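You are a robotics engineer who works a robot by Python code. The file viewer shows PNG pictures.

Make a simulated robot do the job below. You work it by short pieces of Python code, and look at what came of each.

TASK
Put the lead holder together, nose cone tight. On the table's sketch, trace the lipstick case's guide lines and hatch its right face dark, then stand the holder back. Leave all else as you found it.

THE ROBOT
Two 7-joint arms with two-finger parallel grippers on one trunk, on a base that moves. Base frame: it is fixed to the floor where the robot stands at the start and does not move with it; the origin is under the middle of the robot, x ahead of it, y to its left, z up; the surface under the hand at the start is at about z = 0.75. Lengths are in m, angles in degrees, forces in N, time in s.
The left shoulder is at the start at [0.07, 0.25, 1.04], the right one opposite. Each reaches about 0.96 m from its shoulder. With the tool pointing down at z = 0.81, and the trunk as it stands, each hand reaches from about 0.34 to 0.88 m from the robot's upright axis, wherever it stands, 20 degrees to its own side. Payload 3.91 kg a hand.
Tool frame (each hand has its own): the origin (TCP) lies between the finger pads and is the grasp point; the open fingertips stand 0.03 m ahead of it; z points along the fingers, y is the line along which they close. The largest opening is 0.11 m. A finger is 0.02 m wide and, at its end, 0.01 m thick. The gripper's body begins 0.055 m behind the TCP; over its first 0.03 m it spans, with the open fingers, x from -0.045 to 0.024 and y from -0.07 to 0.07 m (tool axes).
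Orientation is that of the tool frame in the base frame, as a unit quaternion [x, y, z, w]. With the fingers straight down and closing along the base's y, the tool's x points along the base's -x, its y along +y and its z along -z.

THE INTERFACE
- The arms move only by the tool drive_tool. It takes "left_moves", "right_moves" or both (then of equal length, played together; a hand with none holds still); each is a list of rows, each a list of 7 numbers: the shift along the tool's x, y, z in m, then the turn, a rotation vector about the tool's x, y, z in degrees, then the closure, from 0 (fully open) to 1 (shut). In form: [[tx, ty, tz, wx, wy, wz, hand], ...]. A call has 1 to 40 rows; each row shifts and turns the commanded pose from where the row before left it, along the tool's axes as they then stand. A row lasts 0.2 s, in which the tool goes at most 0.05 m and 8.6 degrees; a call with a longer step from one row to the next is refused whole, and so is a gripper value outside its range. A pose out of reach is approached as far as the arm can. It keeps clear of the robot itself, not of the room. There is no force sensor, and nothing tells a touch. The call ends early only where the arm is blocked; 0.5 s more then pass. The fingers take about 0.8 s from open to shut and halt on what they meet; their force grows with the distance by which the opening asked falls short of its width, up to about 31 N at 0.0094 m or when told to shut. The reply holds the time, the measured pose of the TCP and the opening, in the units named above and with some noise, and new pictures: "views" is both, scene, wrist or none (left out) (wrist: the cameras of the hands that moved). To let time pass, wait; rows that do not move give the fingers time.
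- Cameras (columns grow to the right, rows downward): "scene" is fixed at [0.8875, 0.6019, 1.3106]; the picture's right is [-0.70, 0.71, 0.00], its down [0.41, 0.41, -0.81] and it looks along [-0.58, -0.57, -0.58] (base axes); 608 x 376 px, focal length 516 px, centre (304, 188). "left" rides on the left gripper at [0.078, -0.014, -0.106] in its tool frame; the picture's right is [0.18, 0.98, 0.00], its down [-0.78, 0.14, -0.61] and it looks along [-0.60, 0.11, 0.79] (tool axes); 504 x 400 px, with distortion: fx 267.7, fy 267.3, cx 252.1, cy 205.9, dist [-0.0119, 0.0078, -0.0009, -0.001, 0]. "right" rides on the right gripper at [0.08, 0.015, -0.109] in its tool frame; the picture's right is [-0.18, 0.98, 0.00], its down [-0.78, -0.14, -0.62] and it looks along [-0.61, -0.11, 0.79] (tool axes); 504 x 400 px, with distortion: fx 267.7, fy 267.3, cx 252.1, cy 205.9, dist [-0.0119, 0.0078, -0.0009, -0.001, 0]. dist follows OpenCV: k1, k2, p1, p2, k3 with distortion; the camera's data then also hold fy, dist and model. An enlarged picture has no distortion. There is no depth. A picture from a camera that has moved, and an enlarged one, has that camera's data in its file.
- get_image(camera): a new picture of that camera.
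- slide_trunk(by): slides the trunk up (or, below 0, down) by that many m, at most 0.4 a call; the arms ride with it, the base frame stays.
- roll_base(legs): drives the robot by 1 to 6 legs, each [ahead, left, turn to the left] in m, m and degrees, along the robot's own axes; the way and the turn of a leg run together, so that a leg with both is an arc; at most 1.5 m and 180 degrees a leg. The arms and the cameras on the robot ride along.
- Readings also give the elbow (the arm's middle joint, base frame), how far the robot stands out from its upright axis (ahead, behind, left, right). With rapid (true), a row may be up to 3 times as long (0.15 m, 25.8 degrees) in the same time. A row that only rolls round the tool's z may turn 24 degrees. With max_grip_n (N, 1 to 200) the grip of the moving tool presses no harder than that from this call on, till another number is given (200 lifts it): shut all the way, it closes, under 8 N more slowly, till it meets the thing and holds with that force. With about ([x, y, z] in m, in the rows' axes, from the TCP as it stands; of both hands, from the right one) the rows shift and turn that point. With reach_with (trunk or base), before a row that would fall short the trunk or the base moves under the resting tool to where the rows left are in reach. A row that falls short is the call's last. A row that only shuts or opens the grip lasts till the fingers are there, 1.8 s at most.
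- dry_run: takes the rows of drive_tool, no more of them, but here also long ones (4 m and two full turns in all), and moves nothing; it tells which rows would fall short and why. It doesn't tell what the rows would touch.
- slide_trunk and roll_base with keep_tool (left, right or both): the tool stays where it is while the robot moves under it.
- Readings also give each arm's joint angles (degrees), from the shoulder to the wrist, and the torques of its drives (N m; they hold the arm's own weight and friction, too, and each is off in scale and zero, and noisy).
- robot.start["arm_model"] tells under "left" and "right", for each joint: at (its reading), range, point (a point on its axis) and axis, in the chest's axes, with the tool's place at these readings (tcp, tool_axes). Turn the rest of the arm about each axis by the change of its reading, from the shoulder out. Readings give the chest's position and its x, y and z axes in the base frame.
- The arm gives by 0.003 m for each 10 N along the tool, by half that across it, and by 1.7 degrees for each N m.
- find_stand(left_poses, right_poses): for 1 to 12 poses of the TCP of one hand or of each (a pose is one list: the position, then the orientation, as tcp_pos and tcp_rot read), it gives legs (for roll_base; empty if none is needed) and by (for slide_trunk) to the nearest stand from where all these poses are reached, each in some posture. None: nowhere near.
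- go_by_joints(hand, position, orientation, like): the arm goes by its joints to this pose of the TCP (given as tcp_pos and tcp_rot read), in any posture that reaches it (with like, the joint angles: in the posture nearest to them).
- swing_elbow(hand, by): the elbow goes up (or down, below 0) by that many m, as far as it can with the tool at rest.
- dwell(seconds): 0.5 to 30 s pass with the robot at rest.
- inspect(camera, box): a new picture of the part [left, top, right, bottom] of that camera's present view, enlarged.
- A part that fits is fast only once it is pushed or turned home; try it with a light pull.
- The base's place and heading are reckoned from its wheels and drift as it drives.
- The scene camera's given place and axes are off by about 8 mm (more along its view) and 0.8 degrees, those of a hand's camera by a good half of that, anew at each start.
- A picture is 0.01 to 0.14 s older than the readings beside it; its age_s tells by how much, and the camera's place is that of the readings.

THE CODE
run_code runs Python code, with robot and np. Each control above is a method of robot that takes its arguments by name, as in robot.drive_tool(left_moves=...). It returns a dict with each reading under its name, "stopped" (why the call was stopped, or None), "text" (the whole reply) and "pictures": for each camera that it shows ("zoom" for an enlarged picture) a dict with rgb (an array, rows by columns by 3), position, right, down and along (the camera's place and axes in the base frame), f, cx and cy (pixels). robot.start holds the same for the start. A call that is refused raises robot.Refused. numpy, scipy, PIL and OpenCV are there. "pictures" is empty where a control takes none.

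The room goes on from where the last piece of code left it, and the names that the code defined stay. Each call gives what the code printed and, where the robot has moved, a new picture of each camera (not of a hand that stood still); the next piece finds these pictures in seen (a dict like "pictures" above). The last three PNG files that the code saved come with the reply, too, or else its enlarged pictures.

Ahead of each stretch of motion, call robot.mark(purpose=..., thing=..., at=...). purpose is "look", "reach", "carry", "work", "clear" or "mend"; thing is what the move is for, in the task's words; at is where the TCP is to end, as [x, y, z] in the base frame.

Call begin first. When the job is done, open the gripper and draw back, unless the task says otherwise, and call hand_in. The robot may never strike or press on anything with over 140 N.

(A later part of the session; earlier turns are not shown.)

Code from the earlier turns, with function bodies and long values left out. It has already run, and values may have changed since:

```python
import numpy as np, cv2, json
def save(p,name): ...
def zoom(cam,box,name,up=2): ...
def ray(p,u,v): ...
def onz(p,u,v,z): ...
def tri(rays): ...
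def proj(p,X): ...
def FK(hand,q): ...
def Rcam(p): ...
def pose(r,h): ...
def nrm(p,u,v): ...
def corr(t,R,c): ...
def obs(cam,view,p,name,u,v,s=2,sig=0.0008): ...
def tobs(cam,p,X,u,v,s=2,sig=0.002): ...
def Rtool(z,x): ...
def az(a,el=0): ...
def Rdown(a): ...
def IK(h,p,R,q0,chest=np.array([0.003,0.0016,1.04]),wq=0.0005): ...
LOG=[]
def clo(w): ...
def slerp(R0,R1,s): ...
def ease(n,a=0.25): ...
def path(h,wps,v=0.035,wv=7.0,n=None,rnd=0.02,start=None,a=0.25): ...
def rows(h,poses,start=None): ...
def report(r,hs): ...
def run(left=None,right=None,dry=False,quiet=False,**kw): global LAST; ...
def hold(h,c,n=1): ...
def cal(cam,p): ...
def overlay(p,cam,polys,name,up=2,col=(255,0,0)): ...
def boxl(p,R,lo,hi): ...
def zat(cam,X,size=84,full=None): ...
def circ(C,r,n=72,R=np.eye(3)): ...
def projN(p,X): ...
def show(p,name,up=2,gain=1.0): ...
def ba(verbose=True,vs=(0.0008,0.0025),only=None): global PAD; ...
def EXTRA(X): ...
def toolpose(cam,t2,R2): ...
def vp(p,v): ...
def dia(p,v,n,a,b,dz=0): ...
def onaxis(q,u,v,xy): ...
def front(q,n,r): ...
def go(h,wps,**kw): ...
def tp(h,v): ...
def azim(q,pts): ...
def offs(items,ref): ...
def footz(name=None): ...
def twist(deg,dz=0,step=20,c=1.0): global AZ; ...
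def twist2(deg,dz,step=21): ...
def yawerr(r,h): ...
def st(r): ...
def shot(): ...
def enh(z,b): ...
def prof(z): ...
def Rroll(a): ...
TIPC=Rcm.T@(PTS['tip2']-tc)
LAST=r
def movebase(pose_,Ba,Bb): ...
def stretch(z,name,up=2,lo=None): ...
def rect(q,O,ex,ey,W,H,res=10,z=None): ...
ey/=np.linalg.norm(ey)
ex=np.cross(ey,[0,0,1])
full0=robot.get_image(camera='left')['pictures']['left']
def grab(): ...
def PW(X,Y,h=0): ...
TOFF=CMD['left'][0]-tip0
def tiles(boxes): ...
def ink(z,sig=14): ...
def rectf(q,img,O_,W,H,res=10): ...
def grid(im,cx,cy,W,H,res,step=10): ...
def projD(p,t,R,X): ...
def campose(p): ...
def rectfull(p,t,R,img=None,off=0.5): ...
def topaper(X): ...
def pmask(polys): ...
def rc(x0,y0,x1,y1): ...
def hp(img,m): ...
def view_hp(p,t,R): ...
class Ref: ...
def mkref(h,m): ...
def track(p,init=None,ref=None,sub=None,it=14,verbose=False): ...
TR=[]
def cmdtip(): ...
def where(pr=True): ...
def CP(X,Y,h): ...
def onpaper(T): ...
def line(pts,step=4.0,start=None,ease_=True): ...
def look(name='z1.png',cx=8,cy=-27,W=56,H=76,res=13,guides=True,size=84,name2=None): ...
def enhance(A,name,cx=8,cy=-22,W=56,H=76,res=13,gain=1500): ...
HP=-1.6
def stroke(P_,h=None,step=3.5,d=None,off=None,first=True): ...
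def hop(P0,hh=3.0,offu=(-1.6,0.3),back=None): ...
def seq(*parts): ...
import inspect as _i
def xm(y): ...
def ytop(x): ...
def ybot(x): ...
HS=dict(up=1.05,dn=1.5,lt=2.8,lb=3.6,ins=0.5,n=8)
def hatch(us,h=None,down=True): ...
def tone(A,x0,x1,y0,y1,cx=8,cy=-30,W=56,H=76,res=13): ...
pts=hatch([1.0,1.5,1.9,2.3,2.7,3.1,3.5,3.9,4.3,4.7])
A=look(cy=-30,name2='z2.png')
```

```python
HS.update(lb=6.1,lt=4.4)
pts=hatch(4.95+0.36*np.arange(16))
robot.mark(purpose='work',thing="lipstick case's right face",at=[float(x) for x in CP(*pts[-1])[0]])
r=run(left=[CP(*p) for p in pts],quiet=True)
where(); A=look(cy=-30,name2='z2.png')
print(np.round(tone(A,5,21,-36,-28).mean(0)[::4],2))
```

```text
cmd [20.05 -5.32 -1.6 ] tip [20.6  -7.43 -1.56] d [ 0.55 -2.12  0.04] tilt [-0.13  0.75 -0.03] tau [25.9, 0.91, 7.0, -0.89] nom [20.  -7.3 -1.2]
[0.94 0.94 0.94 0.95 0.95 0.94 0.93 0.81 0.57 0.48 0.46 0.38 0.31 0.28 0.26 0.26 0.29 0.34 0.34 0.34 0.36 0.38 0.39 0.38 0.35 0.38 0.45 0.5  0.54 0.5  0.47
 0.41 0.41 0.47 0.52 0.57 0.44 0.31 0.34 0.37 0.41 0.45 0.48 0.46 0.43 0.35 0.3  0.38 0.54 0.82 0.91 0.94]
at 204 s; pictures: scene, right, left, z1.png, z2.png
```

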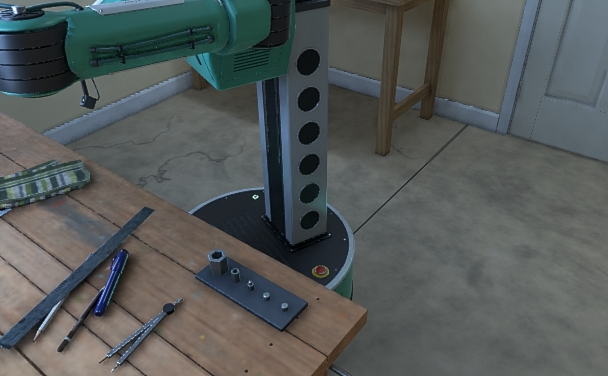

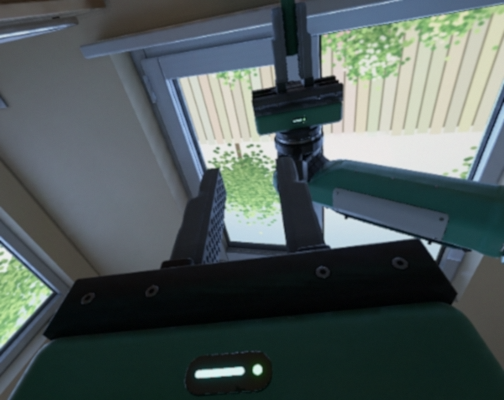

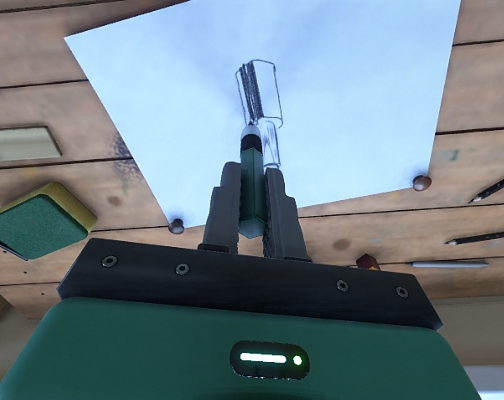

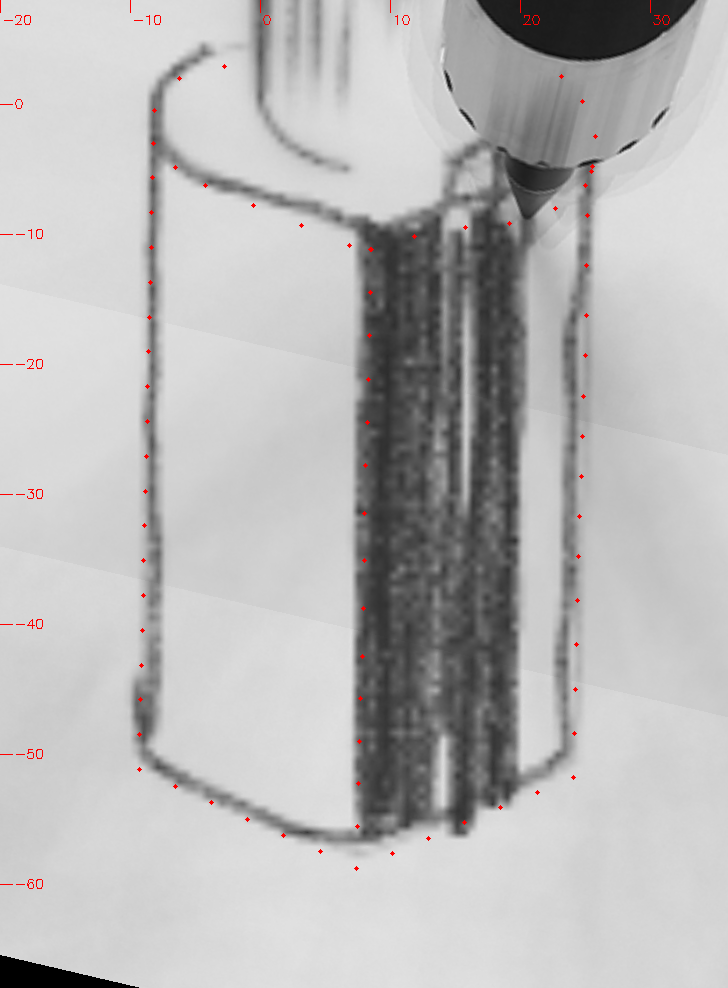

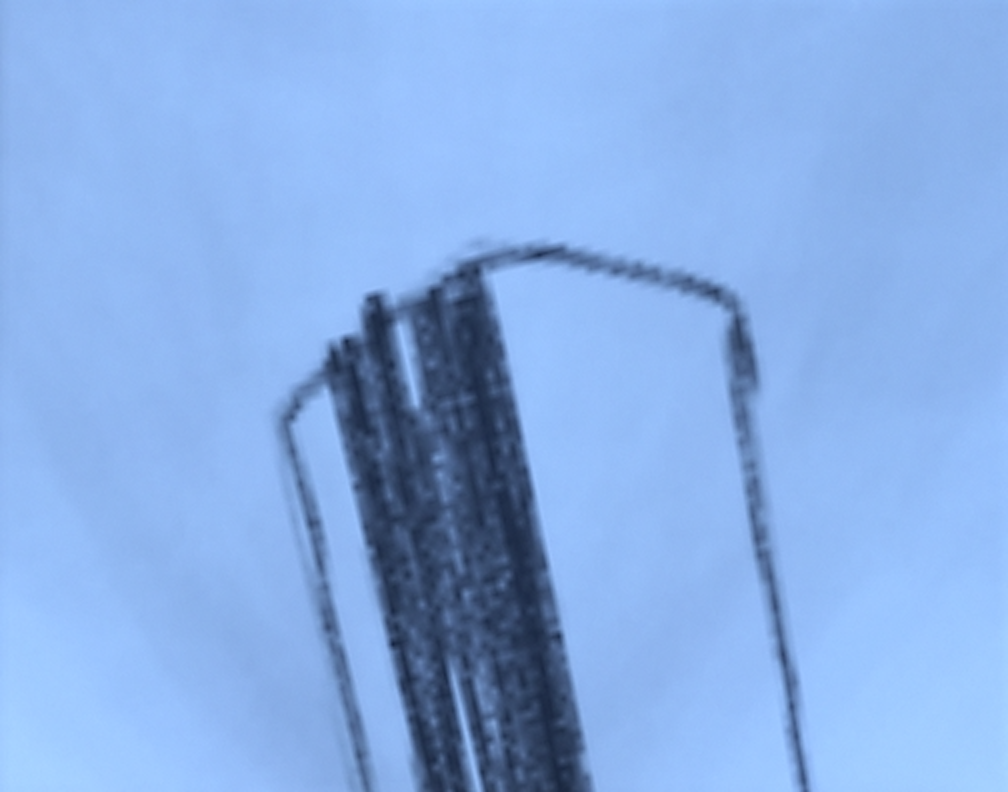

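```python
for L,c in LOG[-9:]:
    print({k:v for k,v in L.items() if k not in('text',) and not k.startswith('right')}, topaper(c['left'][0]-TOFF).round(1))
    print()
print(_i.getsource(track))
print(LAST['text'])
```

```text
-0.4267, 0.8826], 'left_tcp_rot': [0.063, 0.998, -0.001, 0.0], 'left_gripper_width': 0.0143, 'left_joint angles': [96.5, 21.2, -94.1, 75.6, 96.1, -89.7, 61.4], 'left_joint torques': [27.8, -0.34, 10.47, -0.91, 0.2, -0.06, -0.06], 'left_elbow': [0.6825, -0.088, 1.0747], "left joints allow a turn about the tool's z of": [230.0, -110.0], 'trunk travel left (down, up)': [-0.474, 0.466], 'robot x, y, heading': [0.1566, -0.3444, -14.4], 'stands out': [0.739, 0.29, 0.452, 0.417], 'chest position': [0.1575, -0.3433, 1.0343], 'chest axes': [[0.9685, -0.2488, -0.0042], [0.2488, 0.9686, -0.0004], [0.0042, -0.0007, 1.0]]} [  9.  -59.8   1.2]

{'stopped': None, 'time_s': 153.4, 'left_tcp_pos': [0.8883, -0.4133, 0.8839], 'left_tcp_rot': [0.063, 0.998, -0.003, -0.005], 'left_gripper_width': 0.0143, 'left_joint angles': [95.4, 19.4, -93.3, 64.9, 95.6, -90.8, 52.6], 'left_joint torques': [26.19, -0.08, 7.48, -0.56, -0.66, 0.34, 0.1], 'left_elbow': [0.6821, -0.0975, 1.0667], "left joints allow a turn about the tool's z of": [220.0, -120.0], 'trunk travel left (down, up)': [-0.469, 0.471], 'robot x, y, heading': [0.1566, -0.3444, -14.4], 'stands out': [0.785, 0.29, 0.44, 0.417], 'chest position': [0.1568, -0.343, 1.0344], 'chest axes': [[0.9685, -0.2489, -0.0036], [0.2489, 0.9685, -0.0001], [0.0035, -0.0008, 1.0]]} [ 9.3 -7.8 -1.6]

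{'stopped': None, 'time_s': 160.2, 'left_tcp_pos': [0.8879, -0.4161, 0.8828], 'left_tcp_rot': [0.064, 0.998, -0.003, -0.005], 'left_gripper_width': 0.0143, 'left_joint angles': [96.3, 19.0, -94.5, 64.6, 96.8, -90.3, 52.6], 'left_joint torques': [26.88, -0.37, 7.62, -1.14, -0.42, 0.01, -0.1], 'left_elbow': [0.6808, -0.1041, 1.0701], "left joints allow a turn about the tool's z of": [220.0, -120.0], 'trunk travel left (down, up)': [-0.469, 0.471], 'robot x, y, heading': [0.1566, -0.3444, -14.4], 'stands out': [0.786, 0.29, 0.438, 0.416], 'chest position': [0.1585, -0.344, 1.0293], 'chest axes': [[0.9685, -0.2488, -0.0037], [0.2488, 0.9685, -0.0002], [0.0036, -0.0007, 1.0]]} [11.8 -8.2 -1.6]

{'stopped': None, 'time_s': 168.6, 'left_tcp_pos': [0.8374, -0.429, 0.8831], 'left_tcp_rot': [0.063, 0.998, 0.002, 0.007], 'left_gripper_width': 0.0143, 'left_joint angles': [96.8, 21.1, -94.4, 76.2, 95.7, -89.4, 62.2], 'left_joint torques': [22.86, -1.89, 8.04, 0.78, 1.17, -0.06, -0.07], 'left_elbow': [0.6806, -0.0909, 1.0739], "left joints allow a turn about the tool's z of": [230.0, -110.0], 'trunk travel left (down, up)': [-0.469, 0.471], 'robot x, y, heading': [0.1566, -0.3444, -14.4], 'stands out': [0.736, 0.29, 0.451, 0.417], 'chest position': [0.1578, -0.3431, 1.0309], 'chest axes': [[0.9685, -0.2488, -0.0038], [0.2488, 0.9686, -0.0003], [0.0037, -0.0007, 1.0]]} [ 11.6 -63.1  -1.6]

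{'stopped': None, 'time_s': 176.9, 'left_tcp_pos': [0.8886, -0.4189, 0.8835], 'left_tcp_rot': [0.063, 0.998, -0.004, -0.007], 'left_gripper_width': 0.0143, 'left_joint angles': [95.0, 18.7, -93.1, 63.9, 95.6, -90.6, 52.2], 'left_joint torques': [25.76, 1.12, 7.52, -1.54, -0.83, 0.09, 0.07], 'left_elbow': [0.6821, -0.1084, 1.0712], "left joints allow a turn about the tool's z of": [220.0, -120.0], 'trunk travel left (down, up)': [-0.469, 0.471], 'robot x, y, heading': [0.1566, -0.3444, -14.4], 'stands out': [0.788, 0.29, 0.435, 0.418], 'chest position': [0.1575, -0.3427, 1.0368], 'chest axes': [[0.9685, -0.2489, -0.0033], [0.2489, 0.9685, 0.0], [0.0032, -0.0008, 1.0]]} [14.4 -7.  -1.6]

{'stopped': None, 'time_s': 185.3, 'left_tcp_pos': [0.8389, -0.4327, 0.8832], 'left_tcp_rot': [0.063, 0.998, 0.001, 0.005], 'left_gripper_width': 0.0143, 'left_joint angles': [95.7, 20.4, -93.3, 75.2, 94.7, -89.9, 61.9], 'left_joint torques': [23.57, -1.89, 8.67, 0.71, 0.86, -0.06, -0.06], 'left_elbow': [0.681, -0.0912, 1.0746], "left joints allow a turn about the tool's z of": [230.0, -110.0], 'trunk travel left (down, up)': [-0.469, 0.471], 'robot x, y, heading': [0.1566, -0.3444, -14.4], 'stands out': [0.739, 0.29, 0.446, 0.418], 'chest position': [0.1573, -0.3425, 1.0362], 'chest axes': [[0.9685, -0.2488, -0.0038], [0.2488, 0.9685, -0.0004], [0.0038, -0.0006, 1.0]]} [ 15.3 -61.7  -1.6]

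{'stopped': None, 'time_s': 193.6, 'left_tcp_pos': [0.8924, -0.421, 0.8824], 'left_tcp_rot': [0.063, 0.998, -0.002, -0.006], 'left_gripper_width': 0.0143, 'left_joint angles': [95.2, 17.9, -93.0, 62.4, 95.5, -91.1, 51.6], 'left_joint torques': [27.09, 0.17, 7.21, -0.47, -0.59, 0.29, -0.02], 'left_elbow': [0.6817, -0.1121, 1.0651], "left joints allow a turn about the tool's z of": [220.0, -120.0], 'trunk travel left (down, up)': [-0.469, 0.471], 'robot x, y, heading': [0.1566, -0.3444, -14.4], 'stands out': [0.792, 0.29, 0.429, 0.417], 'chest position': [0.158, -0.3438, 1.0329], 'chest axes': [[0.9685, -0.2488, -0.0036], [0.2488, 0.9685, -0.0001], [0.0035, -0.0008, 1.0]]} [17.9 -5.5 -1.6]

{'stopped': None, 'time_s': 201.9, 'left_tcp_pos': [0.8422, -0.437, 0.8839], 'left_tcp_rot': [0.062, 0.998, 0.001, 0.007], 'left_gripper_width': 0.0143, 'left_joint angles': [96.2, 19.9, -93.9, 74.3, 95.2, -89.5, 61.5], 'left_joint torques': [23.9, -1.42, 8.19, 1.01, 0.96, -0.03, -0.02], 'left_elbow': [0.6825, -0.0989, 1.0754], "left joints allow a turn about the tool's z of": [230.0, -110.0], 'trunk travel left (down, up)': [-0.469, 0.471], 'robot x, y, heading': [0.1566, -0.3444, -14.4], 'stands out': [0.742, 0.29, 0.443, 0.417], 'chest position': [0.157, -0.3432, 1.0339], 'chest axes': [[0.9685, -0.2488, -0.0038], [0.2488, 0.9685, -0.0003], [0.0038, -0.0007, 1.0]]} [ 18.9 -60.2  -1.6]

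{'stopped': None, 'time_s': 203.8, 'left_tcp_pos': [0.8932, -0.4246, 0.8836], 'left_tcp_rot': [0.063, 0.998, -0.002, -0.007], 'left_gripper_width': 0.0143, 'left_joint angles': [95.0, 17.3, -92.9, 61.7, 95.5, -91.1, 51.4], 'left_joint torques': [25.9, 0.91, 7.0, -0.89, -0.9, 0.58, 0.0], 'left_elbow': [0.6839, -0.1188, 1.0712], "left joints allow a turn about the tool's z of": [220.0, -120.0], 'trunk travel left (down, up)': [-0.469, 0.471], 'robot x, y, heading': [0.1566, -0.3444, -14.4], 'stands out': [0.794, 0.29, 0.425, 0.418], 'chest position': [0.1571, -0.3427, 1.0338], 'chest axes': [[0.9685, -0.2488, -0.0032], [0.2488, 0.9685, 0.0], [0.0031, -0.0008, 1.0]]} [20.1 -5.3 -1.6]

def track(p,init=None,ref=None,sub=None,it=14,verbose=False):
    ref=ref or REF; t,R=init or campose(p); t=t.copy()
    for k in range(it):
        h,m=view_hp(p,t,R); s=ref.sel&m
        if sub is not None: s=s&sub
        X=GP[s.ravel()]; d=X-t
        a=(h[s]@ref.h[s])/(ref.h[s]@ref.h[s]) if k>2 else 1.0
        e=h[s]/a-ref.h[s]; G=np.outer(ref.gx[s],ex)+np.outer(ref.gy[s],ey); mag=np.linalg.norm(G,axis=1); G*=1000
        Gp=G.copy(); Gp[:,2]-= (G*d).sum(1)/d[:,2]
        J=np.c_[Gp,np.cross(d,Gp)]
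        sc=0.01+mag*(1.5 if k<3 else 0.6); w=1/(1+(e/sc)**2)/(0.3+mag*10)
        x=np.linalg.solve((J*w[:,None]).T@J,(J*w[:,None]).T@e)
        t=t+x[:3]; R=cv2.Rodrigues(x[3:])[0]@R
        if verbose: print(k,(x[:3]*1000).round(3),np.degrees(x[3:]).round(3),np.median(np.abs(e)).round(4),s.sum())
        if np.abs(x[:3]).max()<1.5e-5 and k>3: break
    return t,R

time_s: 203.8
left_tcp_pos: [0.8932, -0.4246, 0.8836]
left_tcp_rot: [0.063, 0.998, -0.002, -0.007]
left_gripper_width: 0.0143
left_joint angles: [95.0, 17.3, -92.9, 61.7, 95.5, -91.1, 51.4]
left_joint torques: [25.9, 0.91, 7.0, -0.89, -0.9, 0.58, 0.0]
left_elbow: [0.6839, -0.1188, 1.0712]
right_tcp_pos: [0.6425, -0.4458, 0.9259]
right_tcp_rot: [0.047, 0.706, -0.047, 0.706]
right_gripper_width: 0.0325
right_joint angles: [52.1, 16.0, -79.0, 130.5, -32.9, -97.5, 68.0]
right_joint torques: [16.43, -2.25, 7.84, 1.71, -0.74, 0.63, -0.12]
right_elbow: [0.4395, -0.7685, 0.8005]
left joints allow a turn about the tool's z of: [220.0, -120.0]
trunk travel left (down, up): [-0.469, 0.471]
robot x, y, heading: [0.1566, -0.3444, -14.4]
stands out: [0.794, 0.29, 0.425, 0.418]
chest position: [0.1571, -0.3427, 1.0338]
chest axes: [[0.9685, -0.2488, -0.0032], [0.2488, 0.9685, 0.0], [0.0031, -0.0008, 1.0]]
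at 204 s; pictures: none, as the robot has not moved
```

```python
A_prev=A.copy()
HS.update(lb=5.2,lt=4.6)
pts=hatch(10.75+0.36*np.arange(8))
robot.mark(purpose='work',thing="lipstick case's right face",at=[float(x) for x in CP(*pts[-1])[0]])
r=run(left=[CP(*p) for p in pts],quiet=True)
where(); A=look(cy=-30,name2='z2.png')
print(np.round(tone(A,5,26,-36,-28).mean(0)[::4],2))
```

```text
cmd [22.97 -4.17 -1.6 ] tip [21.74 -5.68 -0.37] d [-1.23 -1.52  1.23] tilt [-0.18  0.71 -0.03] tau [27.39, -0.05, 6.74, -1.06] nom [22.7 -5.4  0. ]
[0.89 0.89 0.89 0.89 0.88 0.89 0.9  0.9  0.89 0.88 0.89 0.91 0.86 0.77 0.7  0.66 0.64 0.65 0.67 0.67 0.66 0.66 0.66 0.68 0.68 0.67 0.68 0.69 0.7  0.69 0.66
 0.64 0.64 0.65 0.68 0.75 0.72 0.67 0.62 0.62 0.71 0.69 0.61 0.59 0.6  0.58 0.55 0.56 0.54 0.4  0.29 0.29 0.42 0.64 0.7  0.66 0.64 0.63 0.64 0.63 0.65 0.72
 0.81 0.85 0.87 0.87 0.86 0.86 0.82]
at 218 s; pictures: scene, right, z1.png, z2.png
```

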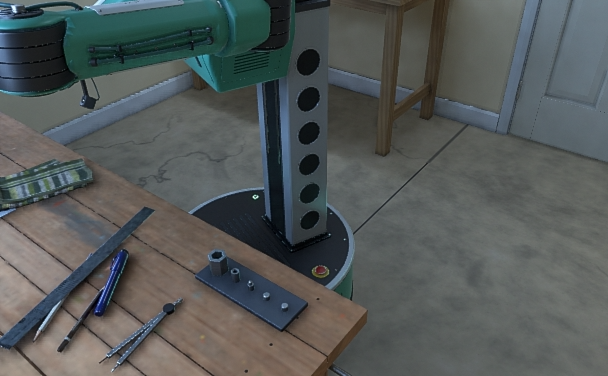

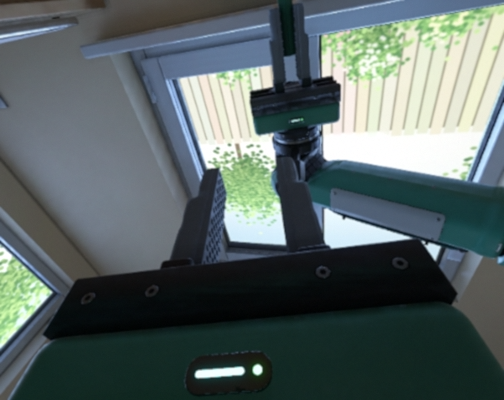

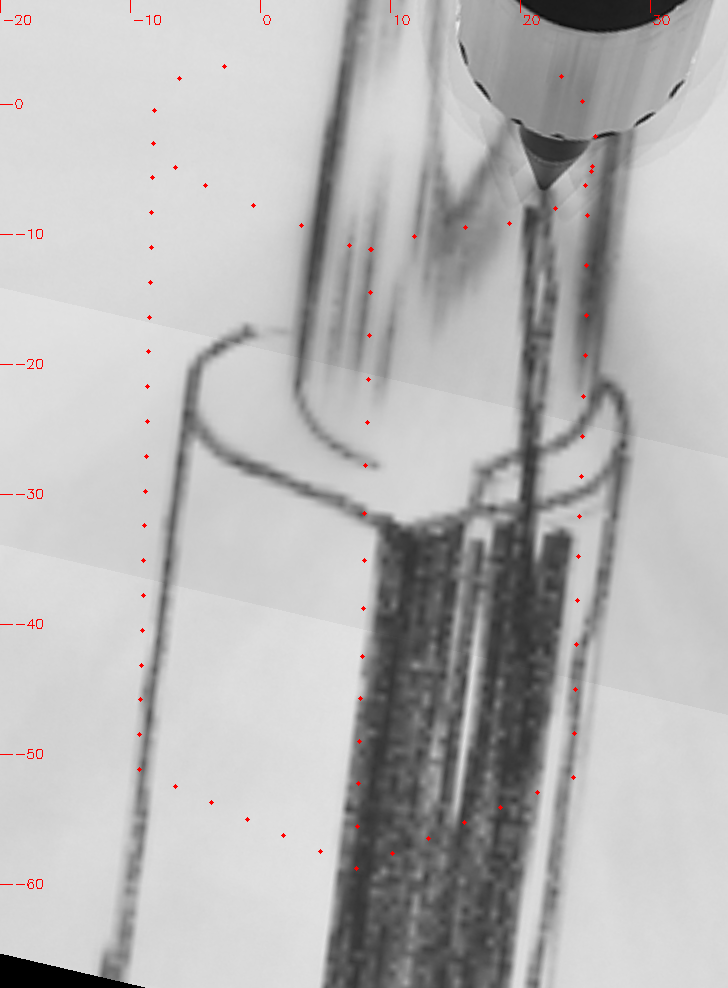

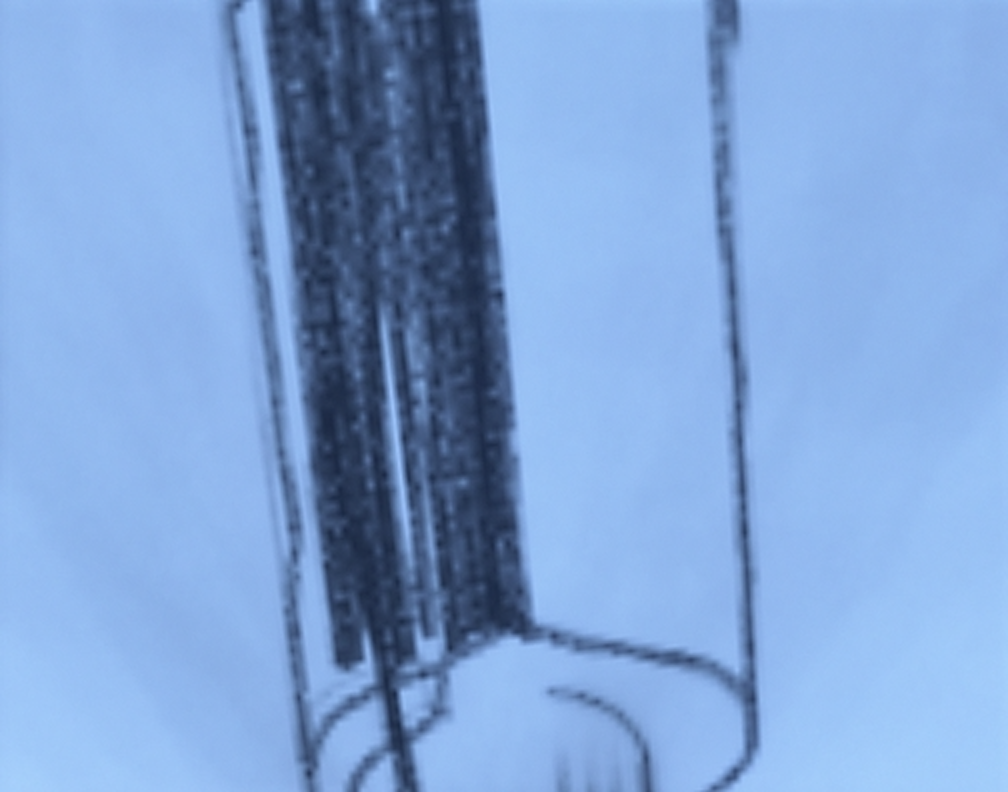

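```python
p=robot.get_image(camera='left')['pictures']['left']
show(p,'z1.png',up=2.5)
show(TR[-2]['p'],'z2.png',up=2.5)
z=robot.inspect(camera='left',box=[170,10,338,143])['pictures']['zoom']; show(z,'z3.png',up=2.5)
```

```text
at 218 s; pictures: z1.png, z2.png, z3.png
```

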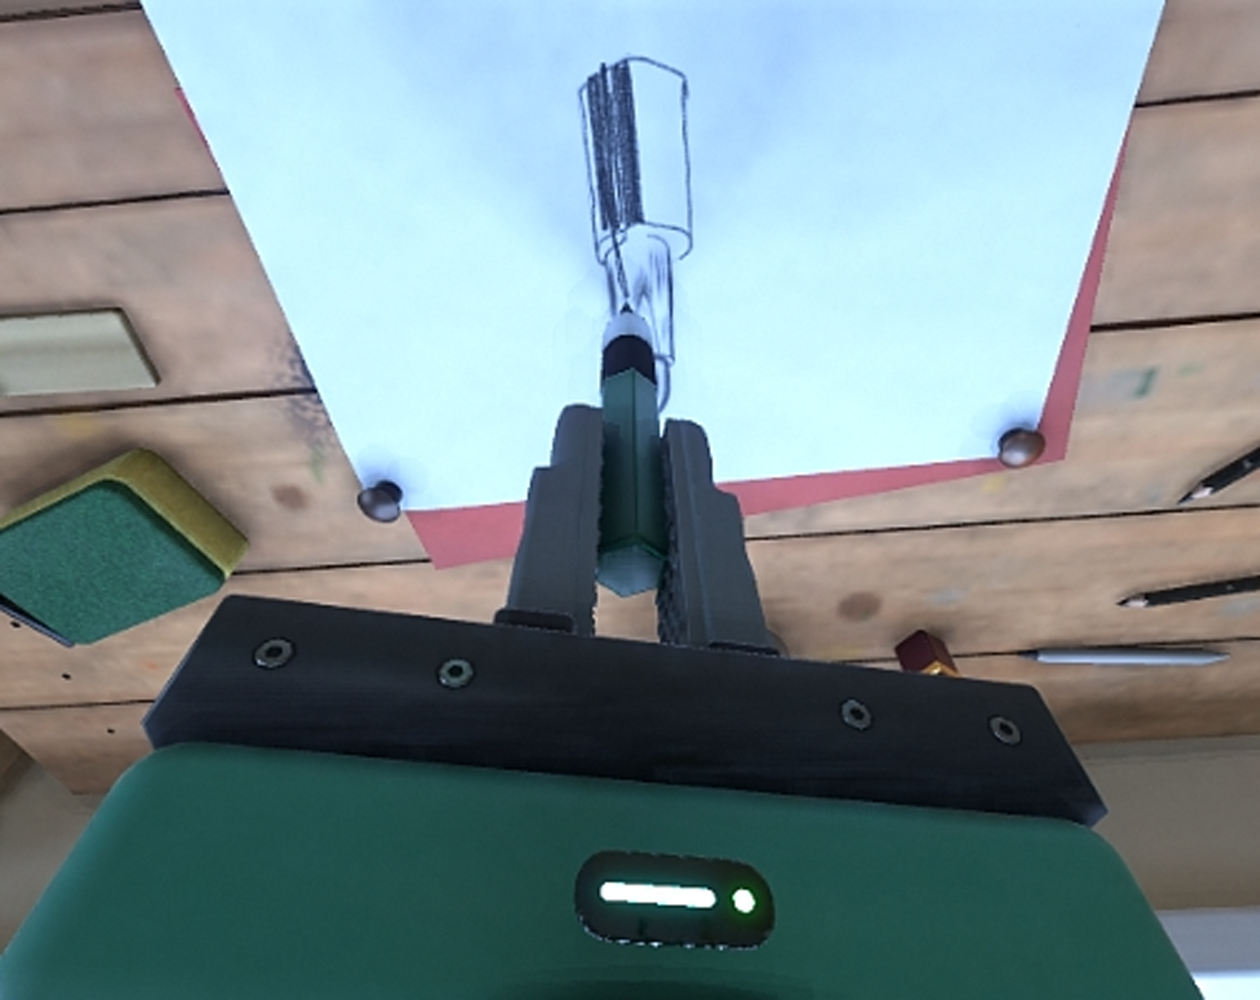

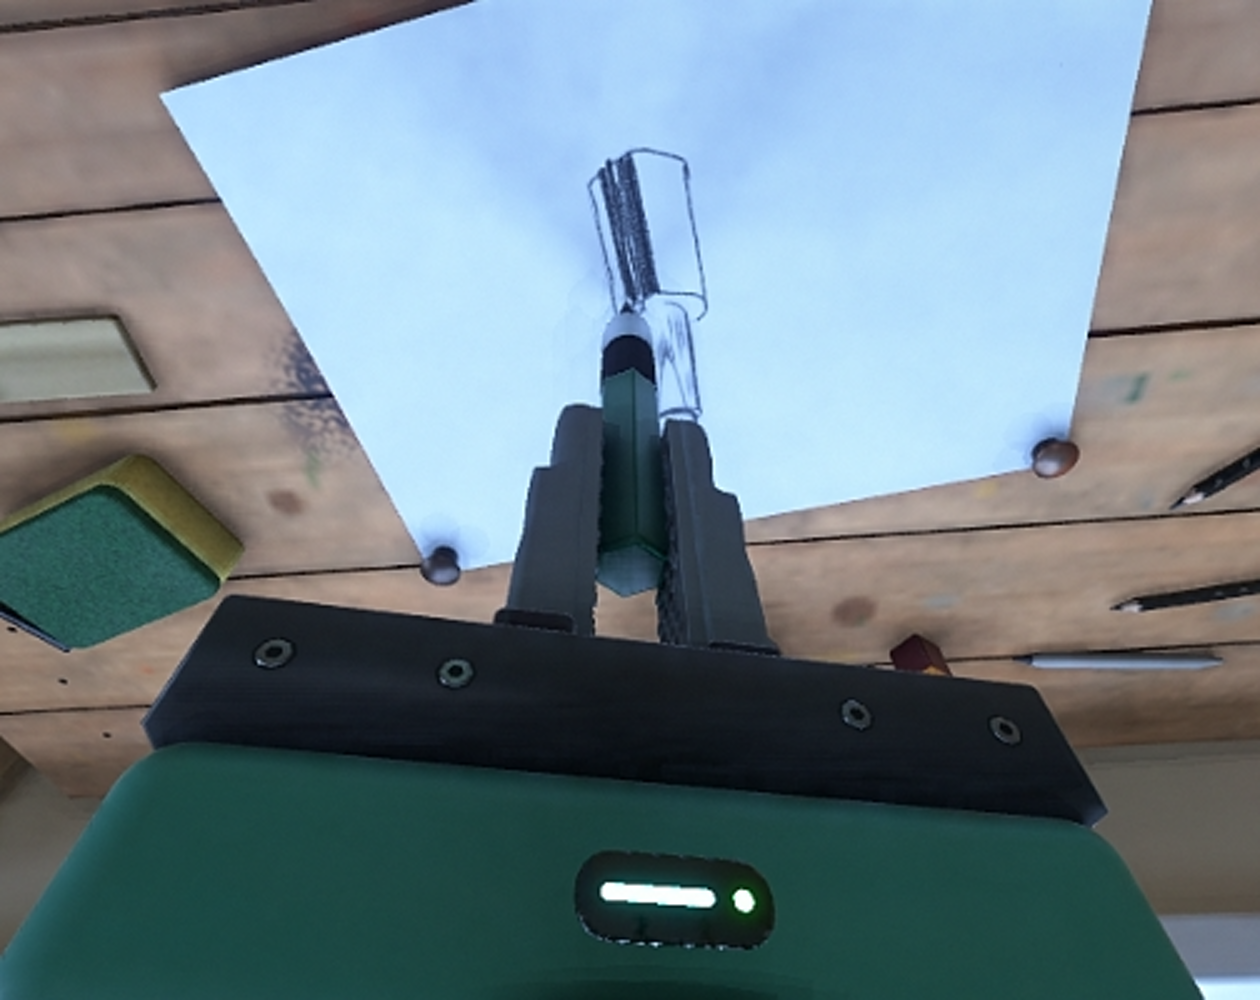

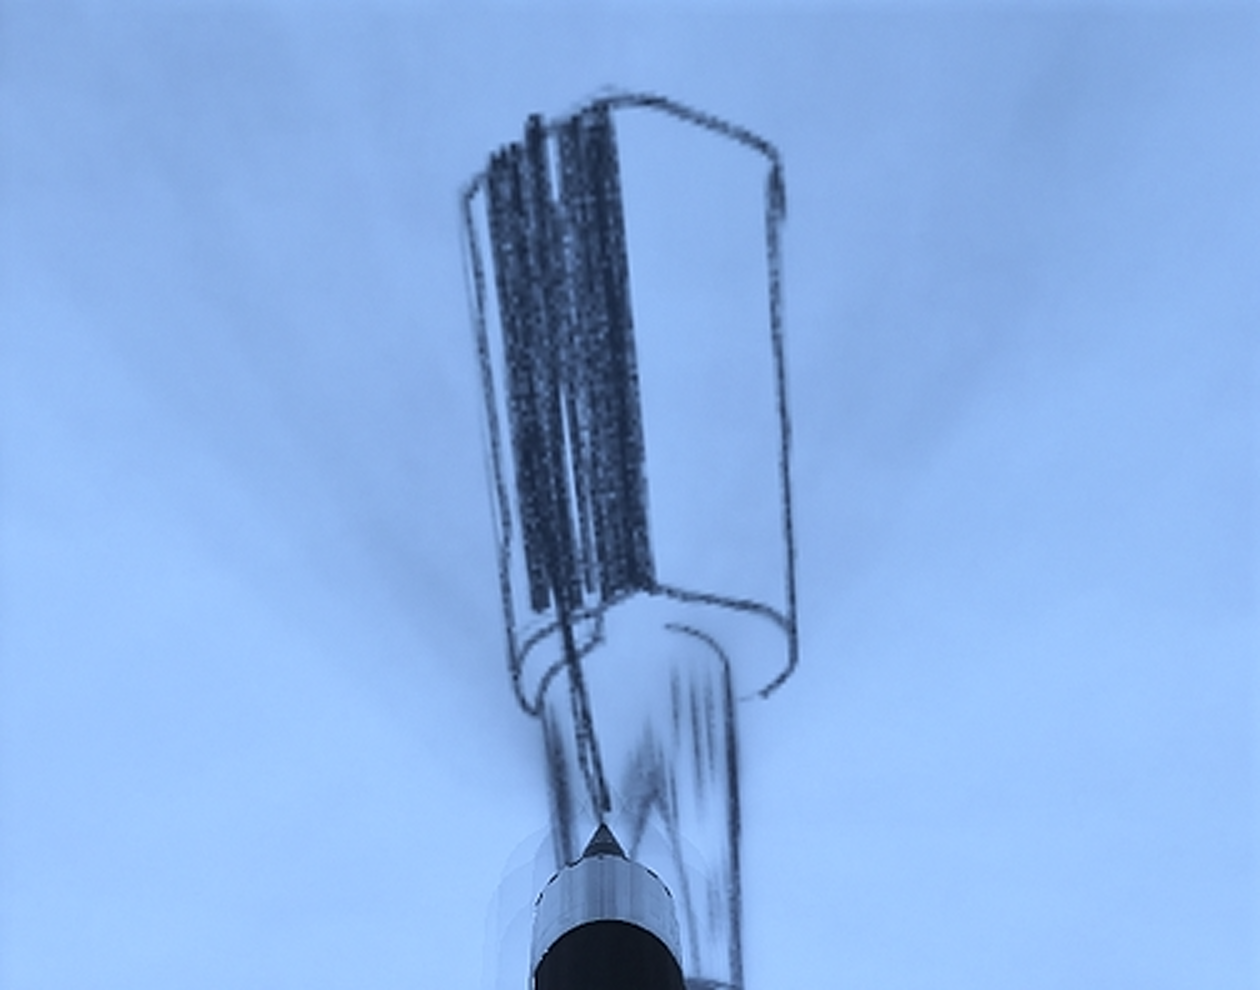

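```python
z=robot.inspect(camera='left',box=[0,100,110,187])['pictures']['zoom']; show(z,'z1.png',up=2)
z=robot.inspect(camera='left',box=[120,160,220,239])['pictures']['zoom']; show(z,'z2.png',up=2)
z=robot.inspect(camera='left',box=[344,150,504,277])['pictures']['zoom']; show(z,'z3.png',up=2)
names=[k for k,v in globals().items() if isinstance(v,dict) and 'rgb' in v]
print([(k,np.asarray(globals()[k]['rgb']).shape[:2],np.round(globals()[k]['position'],2).tolist()) for k in names])
```

```text
[('z1', (376, 608), [0.89, 0.6, 1.31]), ('z2', (396, 504), [0.5, 0.02, 1.12]), ('z3', (396, 504), [0.44, 0.44, 1.06]), ('za', (376, 608), [0.89, 0.6, 1.31]), ('zb', (376, 608), [0.89, 0.6, 1.31]), ('zc', (396, 504), [0.5, 0.02, 1.12]), ('zd', (396, 504), [0.5, 0.02, 1.12]), ('ze', (376, 608), [0.89, 0.6, 1.31]), ('zf', (396, 504), [0.44, 0.44, 1.06]), ('zg', (396, 504), [0.44, 0.44, 1.06]), ('zh', (396, 504), [0.5, 0.02, 1.12]), ('b', (376, 608), [0.89, 0.6, 1.31]), ('p', (400, 504), [0.82, -0.43, 0.99]), ('zi', (396, 504), [0.5, 0.02, 1.12]), ('zj', (396, 504), [0.5, 0.02, 1.12]), ('zk', (396, 504), [0.44, 0.44, 1.06]), ('f1', (396, 504), [0.44, 0.44, 1.06]), ('f2', (396, 504), [0.44, 0.44, 1.06]), ('g1', (376, 608), [0.89, 0.6, 1.31]), ('l1a', (396, 504), [0.56, 0.15, 0.95]), ('l1b', (396, 504), [0.56, 0.15, 0.95]), ('l1c', (396, 504), [0.56, 0.15, 0.95]), ('r1a', (396, 504), [0.4, 0.07, 0.94]), ('r1b', (396, 504), [0.4, 0.07, 0.94]), ('r1c', (396, 504), [0.4, 0.07, 0.94]), ('q', (396, 504), [0.74, -0.39, 1.08]), ('l2a', (396, 504), [0.55, 0.15, 0.91]), ('l2b', (396, 504), [0.55, 0.15, 0.91]), ('s2', (376, 608), [0.89, 0.6, 1.31]), ('l2c', (396, 504), [0.55, 0.15, 0.91]), ('l2d', (396, 504), [0.55, 0.15, 0.91]), ('l3a', (396, 504), [0.55, 0.04, 1.02]), ('r3a', (396, 504), [0.4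, 0.07, 0.94]), ('s3', (376, 608), [0.89, 0.6, 1.31]), ('r4a', (396, 504), [0.4, 0.07, 0.94]), ('s4', (376, 608), [0.89, 0.6, 1.31]), ('r5a', (396, 504), [0.4, 0.07, 0.94]), ('s5', (376, 608), [0.89, 0.6, 1.31]), ('l6a', (396, 504), [0.55, 0.07, 0.94]), ('l6b', (396, 504), [0.55, 0.07, 0.94]), ('s6', (376, 608), [0.89, 0.6, 1.31]), ('l7a', (396, 504), [0.55, 0.04, 1.05]), ('r7a', (396, 504), [0.4, 0.07, 0.94]), ('s7', (376, 608), [0.89, 0.6, 1.31]), ('r8a', (396, 504), [0.4, 0.07, 0.94]), ('s8', (376, 608), [0.89, 0.6, 1.31]), ('s9', (376, 608), [0.89, 0.6, 1.31]), ('s10', (376, 608), [0.89, 0.6, 1.31]), ('l11a', (396, 504), [0.51, 0.16, 0.91]), ('l11b', (396, 504), [0.51, 0.16, 0.91]), ('s11', (376, 608), [0.89, 0.6, 1.31]), ('l12a', (396, 504), [0.51, 0.17, 0.9]), ('s12', (376, 608), [0.89, 0.6, 1.31]), ('l13a', (396, 504), [0.53, 0.05, 1.05]), ('r13a', (396, 504), [0.4, 0.07, 0.94]), ('s13', (376, 608), [0.89, 0.6, 1.31]), ('l14a', (396, 504), [0.54, 0.05, 1.04]), ('r14a', (396, 504), [0.4, 0.07, 0.94]), ('s14', (376, 608), [0.89, 0.6, 1.31]), ('l15a', (396, 504), [0.54, 0.05, 1.01]), ('r15a', (396, 504), [0.4, 0.07, 0.94]), ('s15', (376, 608), [0.89, 0.6, 1.31]), ('full', (400, 504), [0.4, 0.07, 0.95]), ('l16a', (396, 504), [0.54, 0.12, 0.9]), ('l16b', (396, 504), [0.54, 0.12, 0.9]), ('s16', (376, 608), [0.89, 0.6, 1.31]), ('l17a', (396, 504), [0.54, 0.12, 0.9]), ('s17', (376, 608), [0.89, 0.6, 1.31]), ('l18a', (396, 504), [0.61, 0.03, 1.04]), ('r18a', (396, 504), [0.47, 0.08, 0.9]), ('s18', (376, 608), [0.89, 0.6, 1.31]), ('r18b', (396, 504), [0.47, 0.08, 0.9]), ('l19a', (396, 504), [0.61, 0.03, 1.02]), ('r19a', (396, 504), [0.47, 0.08, 0.9]), ('s19', (376, 608), [0.89, 0.6, 1.31]), ('l20', (396, 504), [0.67, 0.09, 1.0]), ('zA', (396, 504), [0.47, 0.08, 0.9]), ('lA',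 (396, 504), [0.51, 0.13, 1.0]), ('zB', (396, 504), [0.47, 0.08, 0.9]), ('lB', (396, 504), [0.51, 0.14, 1.0]), ('r21a', (396, 504), [0.47, 0.08, 0.9]), ('r21b', (396, 504), [0.47, 0.08, 0.9]), ('s21', (376, 608), [0.89, 0.6, 1.31]), ('l22a', (396, 504), [0.51, 0.14, 1.16]), ('l22b', (396, 504), [0.51, 0.14, 1.16]), ('s22', (376, 608), [0.89, 0.6, 1.31]), ('l23a', (396, 504), [0.5, 0.01, 1.08]), ('s23', (376, 608), [0.89, 0.6, 1.31]), ('l24a', (396, 504), [0.5, 0.0, 1.08]), ('s24', (376, 608), [0.89, 0.6, 1.31]), ('l25a', (396, 504), [0.59, 0.1, 1.07]), ('l25b', (396, 504), [0.59, 0.1, 1.07]), ('s25', (376, 608), [0.89, 0.6, 1.31]), ('p1a', (396, 504), [0.75, -0.39, 1.07]), ('p1b', (396, 504), [0.75, -0.39, 1.07]), ('full0', (400, 504), [0.75, -0.39, 1.07]), ('full1', (400, 504), [0.82, -0.45, 1.0]), ('p2a', (396, 504), [0.82, -0.45, 1.0]), ('p2b', (396, 504), [0.82, -0.45, 1.0]), ('p2c', (396, 504), [0.82, -0.45, 1.0]), ('z', (396, 504), [0.82, -0.43, 0.99]), ('tz', (396, 504), [0.76, -0.42, 0.99])]
at 218 s; pictures: z1.png, z2.png, z3.png
```

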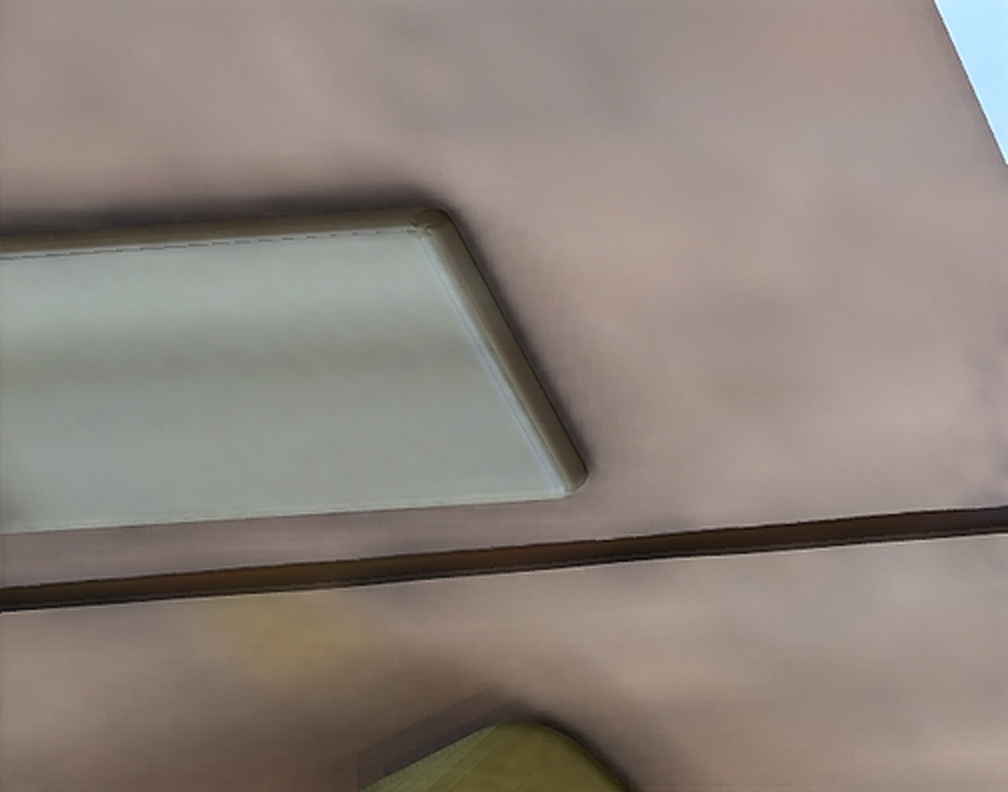

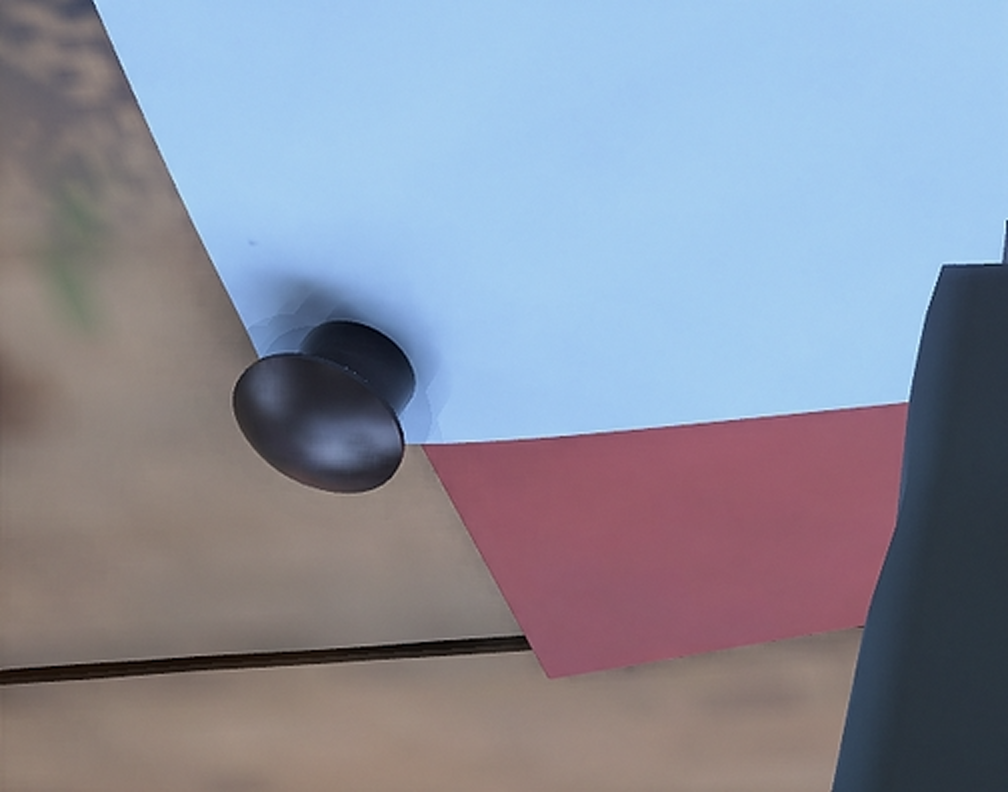

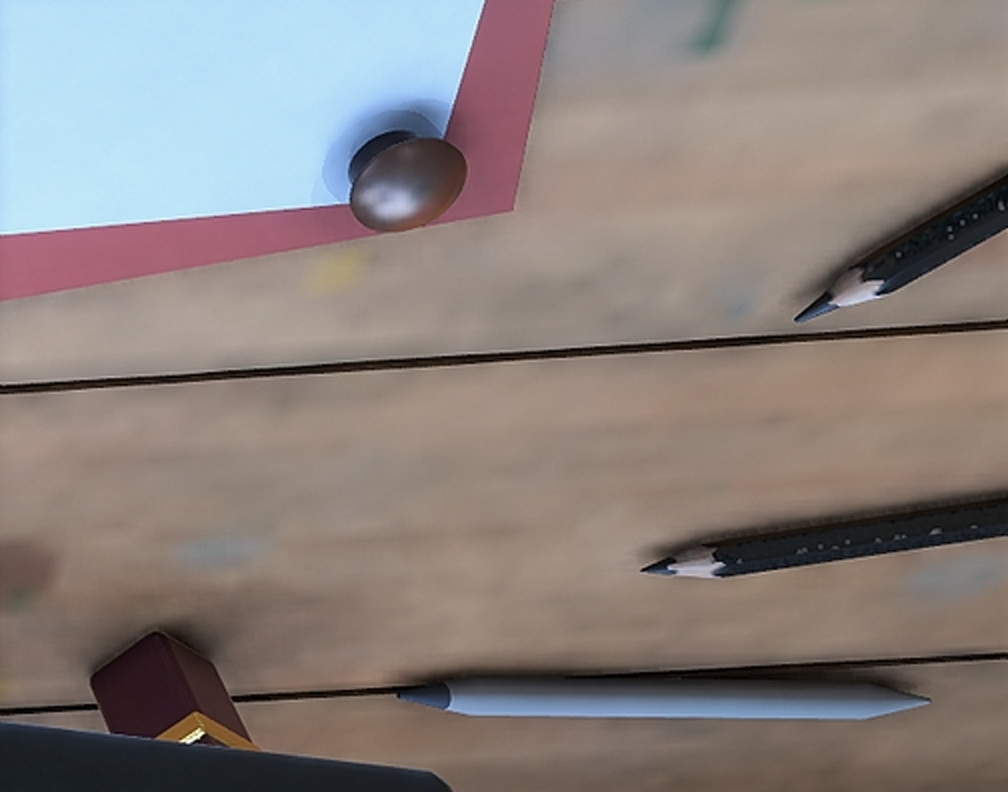

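```python
show(full0,'z1.png',up=2.5)
show(robot.start['pictures']['scene'],'z2.png',up=2)
show(robot.start['pictures']['right'],'z3.png',up=2.5)
print(ex,ey,TIPC)
```

```text
[ 0.2743 -0.9617  0.    ] [0.9617 0.2743 0.    ] [-0.0012 -0.0789  0.2497]
at 218 s; pictures: z1.png, z2.png, z3.png
```

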